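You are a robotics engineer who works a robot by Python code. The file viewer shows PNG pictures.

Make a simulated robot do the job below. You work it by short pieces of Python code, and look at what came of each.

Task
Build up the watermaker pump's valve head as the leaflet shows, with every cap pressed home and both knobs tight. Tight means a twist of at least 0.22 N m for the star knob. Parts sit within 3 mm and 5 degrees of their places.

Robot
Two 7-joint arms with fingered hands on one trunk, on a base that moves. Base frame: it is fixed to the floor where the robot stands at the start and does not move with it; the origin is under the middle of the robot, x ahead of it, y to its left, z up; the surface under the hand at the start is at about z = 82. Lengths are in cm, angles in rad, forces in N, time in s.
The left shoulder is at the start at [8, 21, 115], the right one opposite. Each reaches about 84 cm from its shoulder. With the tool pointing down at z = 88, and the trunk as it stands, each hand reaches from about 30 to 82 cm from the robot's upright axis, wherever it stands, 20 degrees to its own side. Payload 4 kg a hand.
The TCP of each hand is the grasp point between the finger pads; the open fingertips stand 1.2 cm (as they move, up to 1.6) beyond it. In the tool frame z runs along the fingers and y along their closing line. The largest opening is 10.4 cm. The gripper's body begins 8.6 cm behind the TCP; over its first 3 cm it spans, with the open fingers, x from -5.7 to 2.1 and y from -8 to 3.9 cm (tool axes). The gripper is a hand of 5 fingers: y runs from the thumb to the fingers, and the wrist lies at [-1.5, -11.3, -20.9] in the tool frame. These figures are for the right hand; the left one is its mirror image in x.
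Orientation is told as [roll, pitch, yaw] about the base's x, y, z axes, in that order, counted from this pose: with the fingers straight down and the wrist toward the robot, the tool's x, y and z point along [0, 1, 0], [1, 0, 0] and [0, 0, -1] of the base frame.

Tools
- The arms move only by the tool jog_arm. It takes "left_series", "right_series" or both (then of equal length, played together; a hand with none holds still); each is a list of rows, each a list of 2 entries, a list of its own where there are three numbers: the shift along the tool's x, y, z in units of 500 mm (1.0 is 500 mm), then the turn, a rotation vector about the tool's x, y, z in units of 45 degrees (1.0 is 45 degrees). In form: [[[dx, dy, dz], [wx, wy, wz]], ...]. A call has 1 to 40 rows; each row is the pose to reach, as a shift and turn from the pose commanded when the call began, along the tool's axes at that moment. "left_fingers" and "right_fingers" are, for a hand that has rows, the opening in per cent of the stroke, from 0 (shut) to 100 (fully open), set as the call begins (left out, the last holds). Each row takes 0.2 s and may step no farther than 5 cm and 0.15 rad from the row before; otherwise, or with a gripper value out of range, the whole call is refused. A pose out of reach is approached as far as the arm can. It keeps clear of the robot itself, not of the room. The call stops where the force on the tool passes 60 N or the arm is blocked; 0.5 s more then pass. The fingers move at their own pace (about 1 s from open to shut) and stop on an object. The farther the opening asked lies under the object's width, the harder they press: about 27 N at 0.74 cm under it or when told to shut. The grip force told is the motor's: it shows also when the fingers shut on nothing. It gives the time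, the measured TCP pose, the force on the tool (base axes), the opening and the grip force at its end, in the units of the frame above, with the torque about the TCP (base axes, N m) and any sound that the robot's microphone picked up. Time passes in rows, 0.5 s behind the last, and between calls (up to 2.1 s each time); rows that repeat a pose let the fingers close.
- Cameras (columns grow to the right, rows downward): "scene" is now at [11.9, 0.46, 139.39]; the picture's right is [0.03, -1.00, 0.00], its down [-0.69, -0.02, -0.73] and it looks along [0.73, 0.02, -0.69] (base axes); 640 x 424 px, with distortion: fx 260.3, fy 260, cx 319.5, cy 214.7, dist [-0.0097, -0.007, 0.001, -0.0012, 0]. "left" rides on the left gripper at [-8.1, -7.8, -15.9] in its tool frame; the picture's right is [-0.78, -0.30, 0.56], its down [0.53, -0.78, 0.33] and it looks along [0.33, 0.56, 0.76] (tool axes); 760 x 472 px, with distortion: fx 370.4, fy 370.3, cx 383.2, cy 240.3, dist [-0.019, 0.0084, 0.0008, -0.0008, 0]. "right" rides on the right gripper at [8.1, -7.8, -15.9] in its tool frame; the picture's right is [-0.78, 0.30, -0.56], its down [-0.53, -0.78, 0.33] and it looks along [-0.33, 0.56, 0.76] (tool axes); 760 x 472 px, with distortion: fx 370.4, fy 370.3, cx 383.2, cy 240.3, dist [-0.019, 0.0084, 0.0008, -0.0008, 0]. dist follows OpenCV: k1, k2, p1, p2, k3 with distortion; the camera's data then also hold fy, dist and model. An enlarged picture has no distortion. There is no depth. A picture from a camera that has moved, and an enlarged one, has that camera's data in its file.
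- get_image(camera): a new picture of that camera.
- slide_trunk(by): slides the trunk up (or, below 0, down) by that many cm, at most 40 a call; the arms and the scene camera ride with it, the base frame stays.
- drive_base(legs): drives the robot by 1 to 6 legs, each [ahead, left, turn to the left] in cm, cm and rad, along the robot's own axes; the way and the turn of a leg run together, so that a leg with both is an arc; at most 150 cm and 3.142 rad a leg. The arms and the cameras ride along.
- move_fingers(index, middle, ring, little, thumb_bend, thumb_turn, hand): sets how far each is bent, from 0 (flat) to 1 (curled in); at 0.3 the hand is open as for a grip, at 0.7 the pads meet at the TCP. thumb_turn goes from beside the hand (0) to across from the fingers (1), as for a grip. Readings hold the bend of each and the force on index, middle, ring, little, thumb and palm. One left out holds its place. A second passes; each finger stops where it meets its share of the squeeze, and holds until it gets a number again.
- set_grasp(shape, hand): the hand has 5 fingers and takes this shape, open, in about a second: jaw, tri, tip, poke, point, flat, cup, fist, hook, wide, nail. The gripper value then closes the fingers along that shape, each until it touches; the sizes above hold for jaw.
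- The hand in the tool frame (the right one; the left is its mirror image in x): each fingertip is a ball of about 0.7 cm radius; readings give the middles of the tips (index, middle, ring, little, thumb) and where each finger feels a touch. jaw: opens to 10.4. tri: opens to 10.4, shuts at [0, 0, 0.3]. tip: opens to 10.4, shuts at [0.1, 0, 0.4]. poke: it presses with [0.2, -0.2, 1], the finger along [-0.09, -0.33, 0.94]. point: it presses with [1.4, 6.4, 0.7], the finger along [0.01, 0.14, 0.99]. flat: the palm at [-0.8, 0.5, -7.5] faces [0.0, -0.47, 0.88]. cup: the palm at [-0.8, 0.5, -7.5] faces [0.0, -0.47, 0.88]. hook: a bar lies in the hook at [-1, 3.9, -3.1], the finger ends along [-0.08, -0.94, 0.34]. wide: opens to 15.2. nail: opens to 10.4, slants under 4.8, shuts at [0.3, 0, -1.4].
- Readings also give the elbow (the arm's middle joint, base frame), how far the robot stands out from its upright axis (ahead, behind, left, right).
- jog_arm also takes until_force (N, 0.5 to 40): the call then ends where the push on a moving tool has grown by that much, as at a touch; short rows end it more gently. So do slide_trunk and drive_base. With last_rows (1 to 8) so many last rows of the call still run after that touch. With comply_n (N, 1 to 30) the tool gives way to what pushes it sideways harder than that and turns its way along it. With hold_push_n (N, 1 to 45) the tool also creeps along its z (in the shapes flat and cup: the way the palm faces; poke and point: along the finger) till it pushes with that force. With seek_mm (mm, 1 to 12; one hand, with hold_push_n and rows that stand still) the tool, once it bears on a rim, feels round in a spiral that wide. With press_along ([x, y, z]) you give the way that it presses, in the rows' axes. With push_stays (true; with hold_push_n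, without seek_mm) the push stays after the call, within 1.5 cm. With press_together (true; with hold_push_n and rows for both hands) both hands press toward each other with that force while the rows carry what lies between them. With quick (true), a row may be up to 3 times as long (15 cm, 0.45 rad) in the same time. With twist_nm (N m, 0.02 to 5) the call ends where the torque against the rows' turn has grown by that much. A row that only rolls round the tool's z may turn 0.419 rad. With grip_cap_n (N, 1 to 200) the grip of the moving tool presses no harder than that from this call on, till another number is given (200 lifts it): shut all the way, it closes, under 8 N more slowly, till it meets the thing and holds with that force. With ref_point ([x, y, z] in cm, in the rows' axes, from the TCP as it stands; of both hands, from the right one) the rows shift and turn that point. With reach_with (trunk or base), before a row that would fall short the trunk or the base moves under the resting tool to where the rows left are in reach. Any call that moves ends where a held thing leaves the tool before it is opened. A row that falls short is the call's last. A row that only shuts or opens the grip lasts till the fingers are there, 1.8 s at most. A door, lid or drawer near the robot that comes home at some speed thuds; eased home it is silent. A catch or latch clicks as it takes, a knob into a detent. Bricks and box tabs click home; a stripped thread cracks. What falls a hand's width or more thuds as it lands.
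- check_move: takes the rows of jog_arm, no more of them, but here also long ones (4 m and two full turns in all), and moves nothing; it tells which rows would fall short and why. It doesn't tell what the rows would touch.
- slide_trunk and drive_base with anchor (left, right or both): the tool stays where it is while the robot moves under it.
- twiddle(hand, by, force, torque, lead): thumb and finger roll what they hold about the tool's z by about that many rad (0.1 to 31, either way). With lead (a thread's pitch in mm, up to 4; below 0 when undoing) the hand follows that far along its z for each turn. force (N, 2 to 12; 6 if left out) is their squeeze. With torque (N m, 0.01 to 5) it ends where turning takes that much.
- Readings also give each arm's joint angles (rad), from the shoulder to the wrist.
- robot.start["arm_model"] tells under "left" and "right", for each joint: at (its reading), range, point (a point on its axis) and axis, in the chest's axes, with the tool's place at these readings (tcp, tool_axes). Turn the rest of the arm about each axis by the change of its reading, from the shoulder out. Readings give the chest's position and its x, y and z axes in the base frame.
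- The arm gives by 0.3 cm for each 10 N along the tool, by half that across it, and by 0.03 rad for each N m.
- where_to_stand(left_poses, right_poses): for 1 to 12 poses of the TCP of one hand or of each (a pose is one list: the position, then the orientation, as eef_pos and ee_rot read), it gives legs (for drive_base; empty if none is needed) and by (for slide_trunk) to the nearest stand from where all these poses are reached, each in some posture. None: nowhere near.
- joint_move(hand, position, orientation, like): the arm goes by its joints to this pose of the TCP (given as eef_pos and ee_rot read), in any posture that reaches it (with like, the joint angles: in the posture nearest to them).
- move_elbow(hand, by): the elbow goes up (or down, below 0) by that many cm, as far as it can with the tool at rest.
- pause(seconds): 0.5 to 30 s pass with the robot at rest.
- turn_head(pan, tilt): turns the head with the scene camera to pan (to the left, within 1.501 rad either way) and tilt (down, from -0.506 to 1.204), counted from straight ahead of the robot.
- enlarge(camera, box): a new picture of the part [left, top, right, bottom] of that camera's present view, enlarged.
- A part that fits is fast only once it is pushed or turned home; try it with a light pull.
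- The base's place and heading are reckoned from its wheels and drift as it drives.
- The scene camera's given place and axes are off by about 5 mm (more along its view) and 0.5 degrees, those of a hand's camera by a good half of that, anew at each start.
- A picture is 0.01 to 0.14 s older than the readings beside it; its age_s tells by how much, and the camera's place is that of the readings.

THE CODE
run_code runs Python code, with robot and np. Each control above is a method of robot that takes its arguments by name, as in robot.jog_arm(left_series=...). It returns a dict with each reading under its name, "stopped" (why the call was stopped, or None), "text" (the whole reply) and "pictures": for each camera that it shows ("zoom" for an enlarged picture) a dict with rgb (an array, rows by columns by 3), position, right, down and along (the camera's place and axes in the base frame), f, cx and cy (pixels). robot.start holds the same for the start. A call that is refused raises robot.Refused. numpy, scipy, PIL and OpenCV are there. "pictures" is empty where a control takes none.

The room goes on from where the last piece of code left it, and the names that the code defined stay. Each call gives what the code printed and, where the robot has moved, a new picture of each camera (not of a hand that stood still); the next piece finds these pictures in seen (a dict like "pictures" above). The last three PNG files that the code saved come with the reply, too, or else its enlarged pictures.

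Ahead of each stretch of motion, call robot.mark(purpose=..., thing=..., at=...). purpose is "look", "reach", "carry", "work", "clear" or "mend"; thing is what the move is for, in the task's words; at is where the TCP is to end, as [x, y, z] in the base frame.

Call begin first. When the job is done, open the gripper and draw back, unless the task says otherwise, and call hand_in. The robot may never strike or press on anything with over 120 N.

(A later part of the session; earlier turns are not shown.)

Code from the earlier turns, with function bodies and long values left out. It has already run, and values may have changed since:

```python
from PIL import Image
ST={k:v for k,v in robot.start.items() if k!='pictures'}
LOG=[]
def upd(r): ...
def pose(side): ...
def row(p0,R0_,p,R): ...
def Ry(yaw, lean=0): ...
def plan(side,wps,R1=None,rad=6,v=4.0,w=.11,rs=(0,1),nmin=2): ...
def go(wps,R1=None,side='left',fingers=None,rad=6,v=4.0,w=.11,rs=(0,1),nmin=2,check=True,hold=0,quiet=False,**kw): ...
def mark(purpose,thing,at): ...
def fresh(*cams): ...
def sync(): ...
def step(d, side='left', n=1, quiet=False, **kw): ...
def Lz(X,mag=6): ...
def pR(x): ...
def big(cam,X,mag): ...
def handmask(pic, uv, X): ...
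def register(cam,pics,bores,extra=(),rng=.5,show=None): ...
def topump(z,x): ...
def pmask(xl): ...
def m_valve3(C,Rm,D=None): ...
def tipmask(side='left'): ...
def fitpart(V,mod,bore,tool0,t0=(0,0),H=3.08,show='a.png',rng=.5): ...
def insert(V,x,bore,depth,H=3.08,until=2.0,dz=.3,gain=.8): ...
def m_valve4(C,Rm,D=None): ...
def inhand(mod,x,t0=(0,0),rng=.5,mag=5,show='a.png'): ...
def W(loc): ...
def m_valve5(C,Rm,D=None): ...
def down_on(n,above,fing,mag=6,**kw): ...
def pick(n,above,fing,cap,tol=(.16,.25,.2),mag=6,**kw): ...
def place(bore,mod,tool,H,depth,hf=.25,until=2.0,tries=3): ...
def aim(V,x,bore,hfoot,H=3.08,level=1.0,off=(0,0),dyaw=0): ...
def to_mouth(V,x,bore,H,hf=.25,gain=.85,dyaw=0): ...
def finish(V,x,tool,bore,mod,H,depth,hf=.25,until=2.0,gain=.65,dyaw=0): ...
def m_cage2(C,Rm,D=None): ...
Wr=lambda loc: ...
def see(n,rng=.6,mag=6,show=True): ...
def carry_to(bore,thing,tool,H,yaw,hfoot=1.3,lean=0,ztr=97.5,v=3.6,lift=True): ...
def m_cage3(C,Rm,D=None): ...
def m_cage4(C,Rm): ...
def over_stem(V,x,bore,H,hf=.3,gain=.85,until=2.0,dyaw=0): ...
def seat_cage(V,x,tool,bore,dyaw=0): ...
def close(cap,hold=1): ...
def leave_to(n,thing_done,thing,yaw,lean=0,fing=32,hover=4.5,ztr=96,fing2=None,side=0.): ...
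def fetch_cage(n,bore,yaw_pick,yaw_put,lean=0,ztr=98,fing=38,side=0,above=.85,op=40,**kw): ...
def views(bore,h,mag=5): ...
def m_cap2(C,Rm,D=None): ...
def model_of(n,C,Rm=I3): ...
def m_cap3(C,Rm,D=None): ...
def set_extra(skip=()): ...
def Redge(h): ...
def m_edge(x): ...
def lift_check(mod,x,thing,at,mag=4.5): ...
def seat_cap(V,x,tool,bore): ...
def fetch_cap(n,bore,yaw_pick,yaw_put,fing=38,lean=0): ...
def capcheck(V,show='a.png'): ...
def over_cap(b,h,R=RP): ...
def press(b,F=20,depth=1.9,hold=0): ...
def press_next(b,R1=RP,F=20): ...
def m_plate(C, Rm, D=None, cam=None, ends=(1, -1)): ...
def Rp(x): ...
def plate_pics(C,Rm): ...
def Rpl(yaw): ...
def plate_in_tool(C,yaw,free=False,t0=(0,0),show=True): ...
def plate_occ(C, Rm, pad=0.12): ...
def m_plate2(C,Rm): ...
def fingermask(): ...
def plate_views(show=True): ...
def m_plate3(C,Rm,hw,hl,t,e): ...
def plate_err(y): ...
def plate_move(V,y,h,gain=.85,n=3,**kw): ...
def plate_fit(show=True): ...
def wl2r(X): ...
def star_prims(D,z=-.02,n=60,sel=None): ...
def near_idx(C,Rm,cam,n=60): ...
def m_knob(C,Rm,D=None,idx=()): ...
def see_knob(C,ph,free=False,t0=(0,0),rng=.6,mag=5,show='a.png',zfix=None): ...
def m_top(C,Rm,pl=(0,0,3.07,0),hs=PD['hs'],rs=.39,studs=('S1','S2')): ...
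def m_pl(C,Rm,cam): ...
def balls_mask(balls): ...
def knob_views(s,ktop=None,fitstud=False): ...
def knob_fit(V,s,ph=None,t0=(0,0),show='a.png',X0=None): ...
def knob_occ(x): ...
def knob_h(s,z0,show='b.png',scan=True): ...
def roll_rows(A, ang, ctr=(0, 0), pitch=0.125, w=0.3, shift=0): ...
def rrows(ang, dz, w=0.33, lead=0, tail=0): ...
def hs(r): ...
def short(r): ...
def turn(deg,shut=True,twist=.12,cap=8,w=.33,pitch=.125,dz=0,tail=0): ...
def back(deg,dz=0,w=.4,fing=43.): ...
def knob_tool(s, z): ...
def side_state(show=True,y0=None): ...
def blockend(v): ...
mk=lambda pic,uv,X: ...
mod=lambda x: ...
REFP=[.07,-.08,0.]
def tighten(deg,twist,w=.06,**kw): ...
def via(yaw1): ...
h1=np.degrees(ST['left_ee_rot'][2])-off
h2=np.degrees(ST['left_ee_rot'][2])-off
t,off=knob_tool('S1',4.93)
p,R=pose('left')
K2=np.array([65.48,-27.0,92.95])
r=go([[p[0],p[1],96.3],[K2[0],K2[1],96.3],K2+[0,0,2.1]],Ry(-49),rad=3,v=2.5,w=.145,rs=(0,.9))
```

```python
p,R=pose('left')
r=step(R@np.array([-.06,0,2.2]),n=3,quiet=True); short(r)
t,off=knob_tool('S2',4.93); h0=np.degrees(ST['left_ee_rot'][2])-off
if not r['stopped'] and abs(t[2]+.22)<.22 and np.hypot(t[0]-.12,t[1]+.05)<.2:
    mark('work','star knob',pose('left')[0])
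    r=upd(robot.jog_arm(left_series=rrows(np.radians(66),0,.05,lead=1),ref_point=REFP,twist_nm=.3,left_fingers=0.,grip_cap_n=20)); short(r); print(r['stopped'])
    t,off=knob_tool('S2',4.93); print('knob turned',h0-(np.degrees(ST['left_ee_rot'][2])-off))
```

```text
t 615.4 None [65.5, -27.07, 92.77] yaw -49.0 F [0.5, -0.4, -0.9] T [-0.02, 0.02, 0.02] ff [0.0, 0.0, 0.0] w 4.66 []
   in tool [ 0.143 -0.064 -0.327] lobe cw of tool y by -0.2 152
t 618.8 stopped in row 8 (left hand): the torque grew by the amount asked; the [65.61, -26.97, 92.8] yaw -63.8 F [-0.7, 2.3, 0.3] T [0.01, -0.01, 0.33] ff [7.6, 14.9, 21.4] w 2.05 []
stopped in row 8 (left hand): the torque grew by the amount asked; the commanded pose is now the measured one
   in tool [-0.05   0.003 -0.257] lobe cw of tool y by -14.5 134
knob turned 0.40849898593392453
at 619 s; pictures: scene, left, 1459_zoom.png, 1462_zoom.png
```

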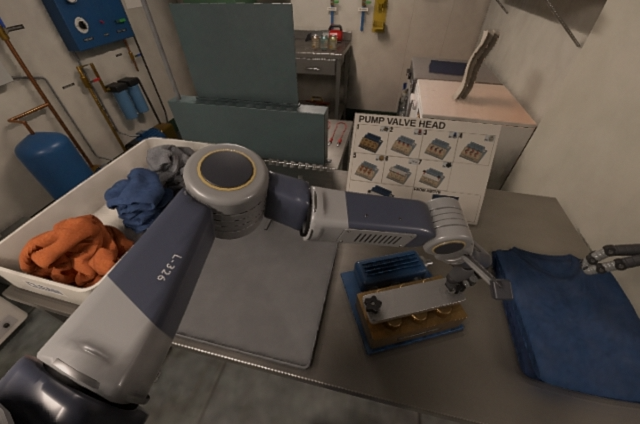

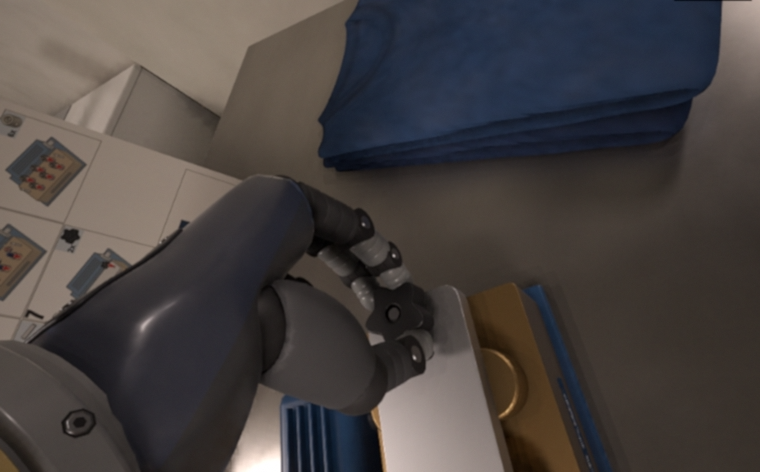

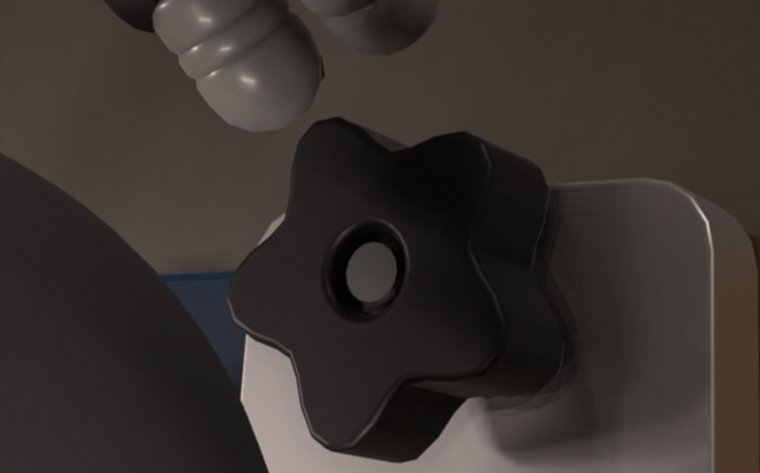

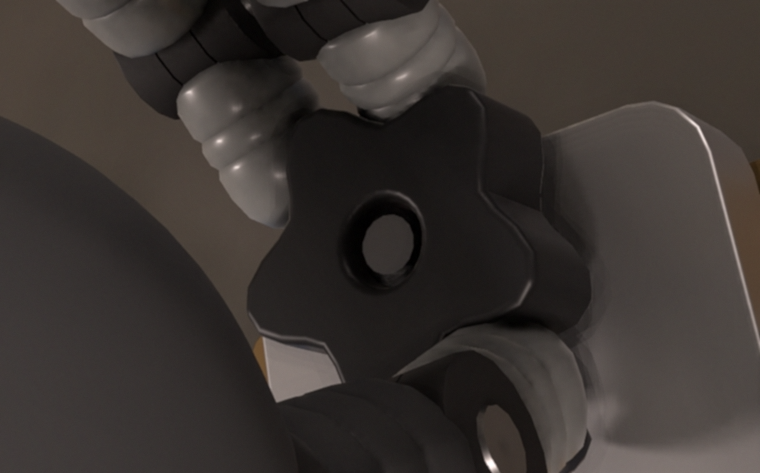

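```python
p,R=pose('left'); end=np.array([58,2,103.])
mark('clear','star knob',end)
rows=[row(p,R,p,R)]*2+plan('left',[p+[0,0,6],end],R,rad=4,v=3.5)
r=upd(robot.jog_arm(left_series=rows,left_fingers=100.)); short(r)
ys=side_state(show=False)
fresh('left','right','scene')
a=big('right',Wr([0,0,2.]),3.0); b=big('scene',W([0,0,2]),4.5); c=Lz(W([0,0,2]),2.2)
g=lambda z:np.clip((z['rgb']/255.)**.75*290,0,255).astype(np.uint8)
Image.fromarray(g(a)).resize((1140,708),Image.LANCZOS).save('a.png'); Image.fromarray(g(b)).resize((1120,742),Image.LANCZOS).save('b.png'); Image.fromarray(g(c)).resize((1140,708),Image.LANCZOS).save('c.png')
print([(r['t'],hs(r)) for r in LOG if hs(r)][-5:])
```

```text
t 627.0 None [58.13, 1.93, 103.24] yaw -64.3 F [0.6, -0.1, -0.3] T [-0.01, 0.02, -0.01] ff [0.0, 0.0, 0.0] w 9.75 []
block [-0.162 -0.076  0.031] 186 0.41
plate u 0.050 z 3.033 yaw/tx/ty [-0.314 -0.136  0.204] top at S1 3.011 S2 3.056 642 0.21
B1 [-0.006 -0.015  1.92 ] 64 0.27
B2 [0.018 0.026 1.888] 89 0.44
B3 [0.057 0.03  1.881] 51 0.39
[(358.2, ['heard: snap']), (473.5, ['heard: pop']), (476.6, ['heard: snap']), (587.5, ['heard: pop, pop, pop']), (589.7, ['heard: snap, snap, snap'])]
at 629 s; pictures: scene, left, a.png, b.png, c.png
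```

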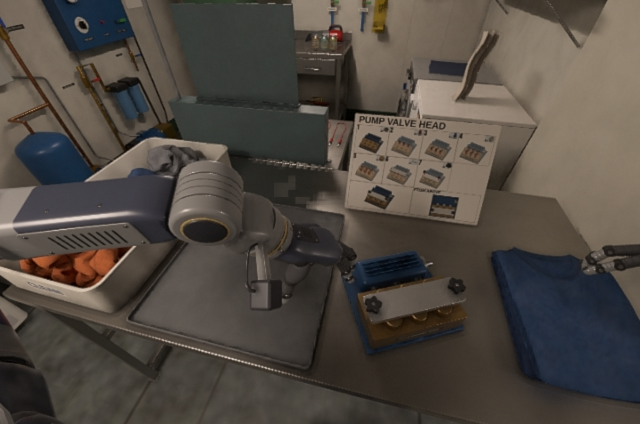

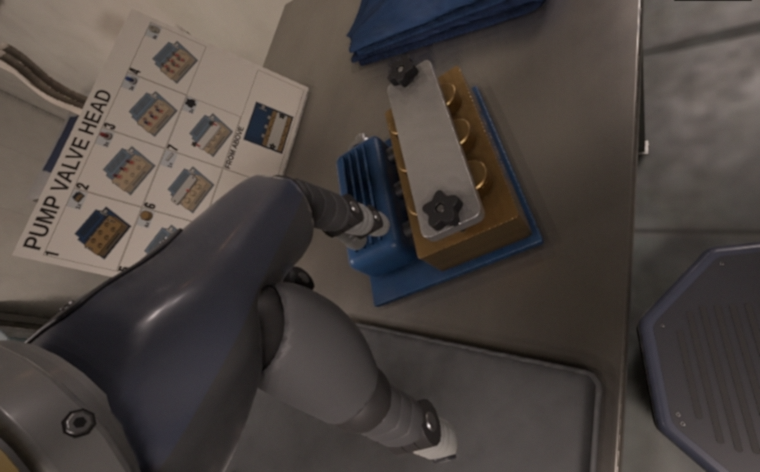

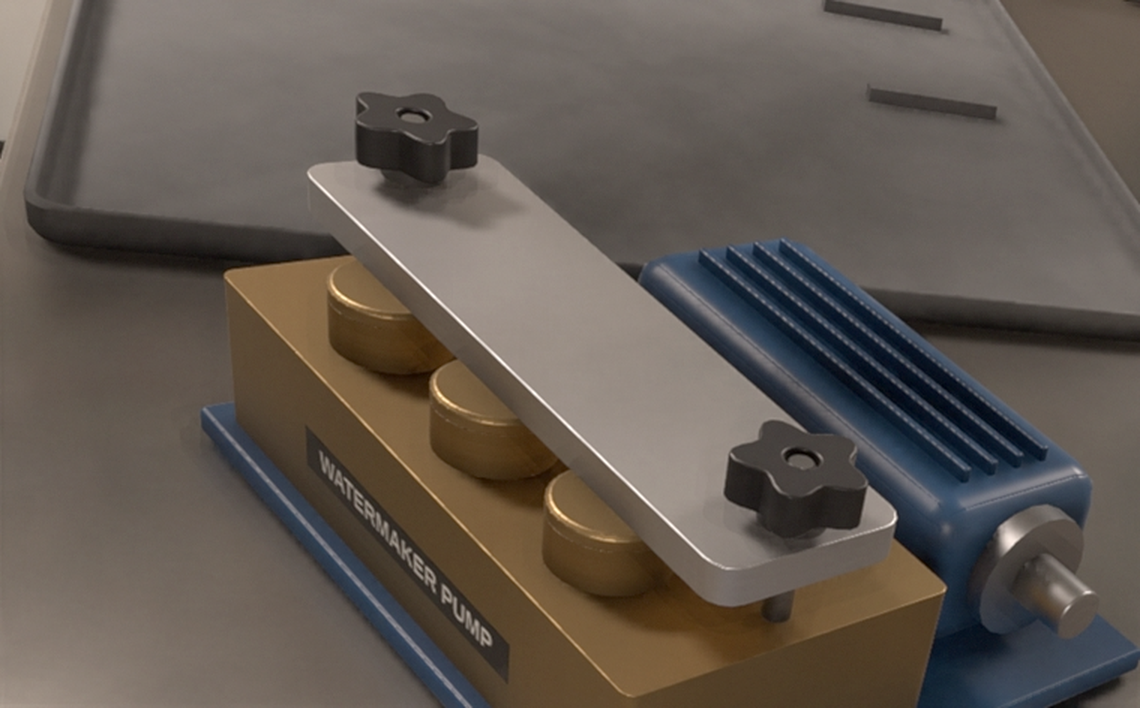

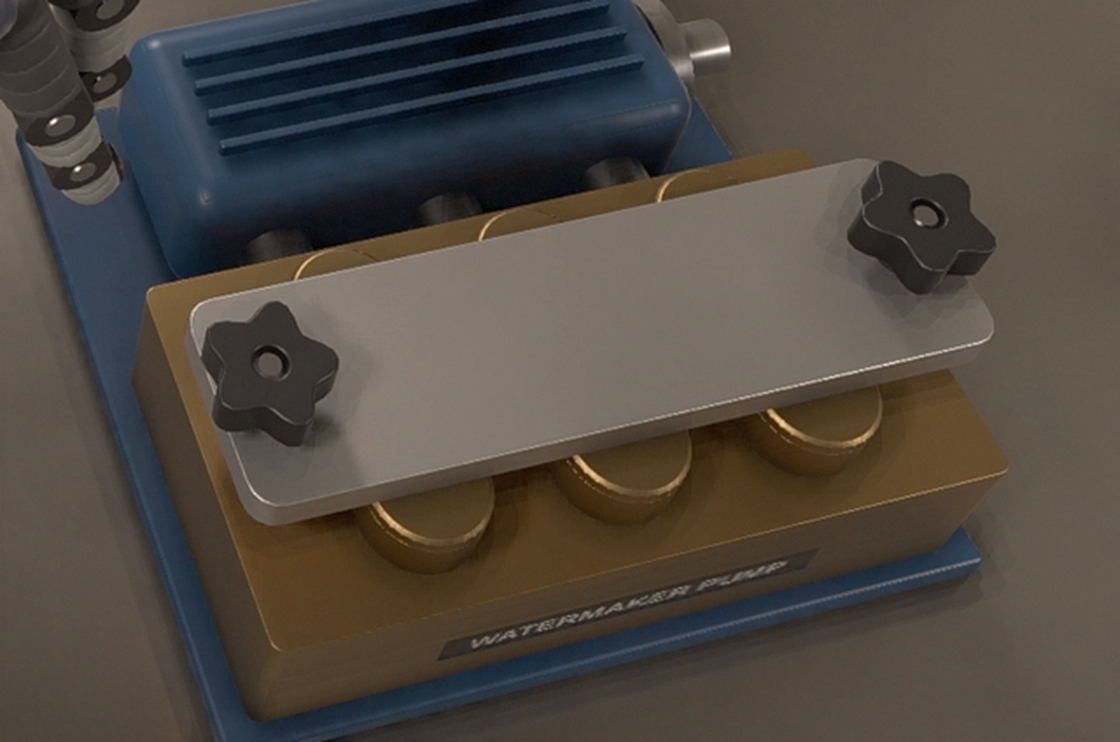

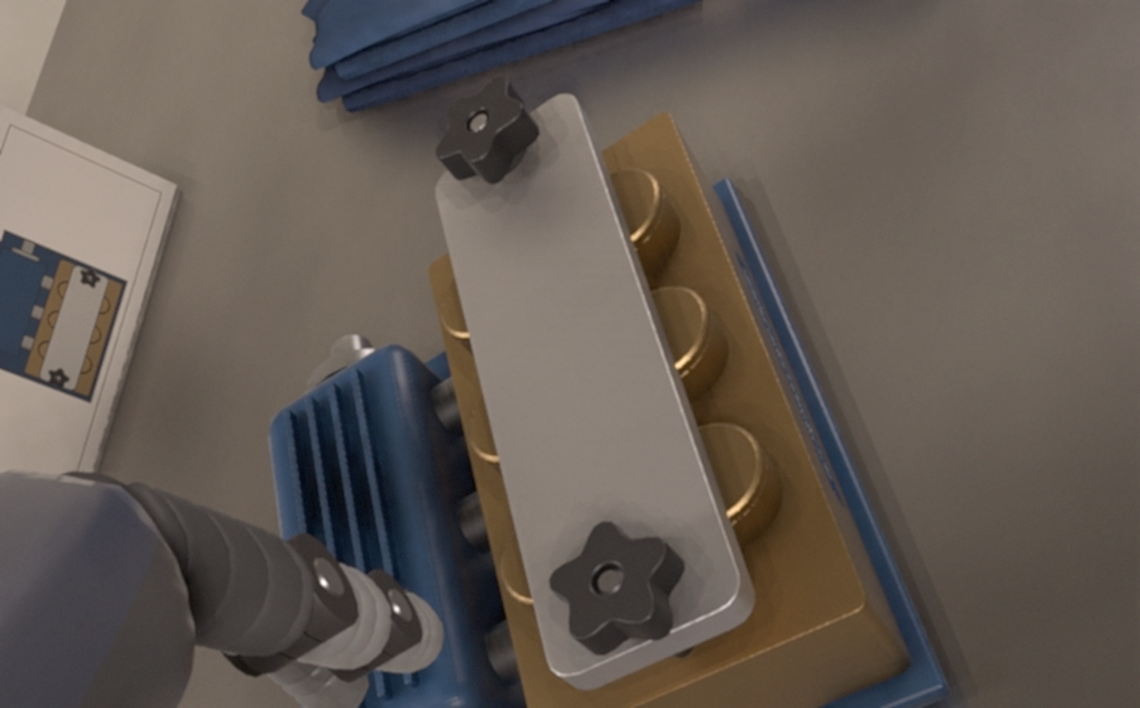

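Request:
hand_in()

```text
Handed in.
```

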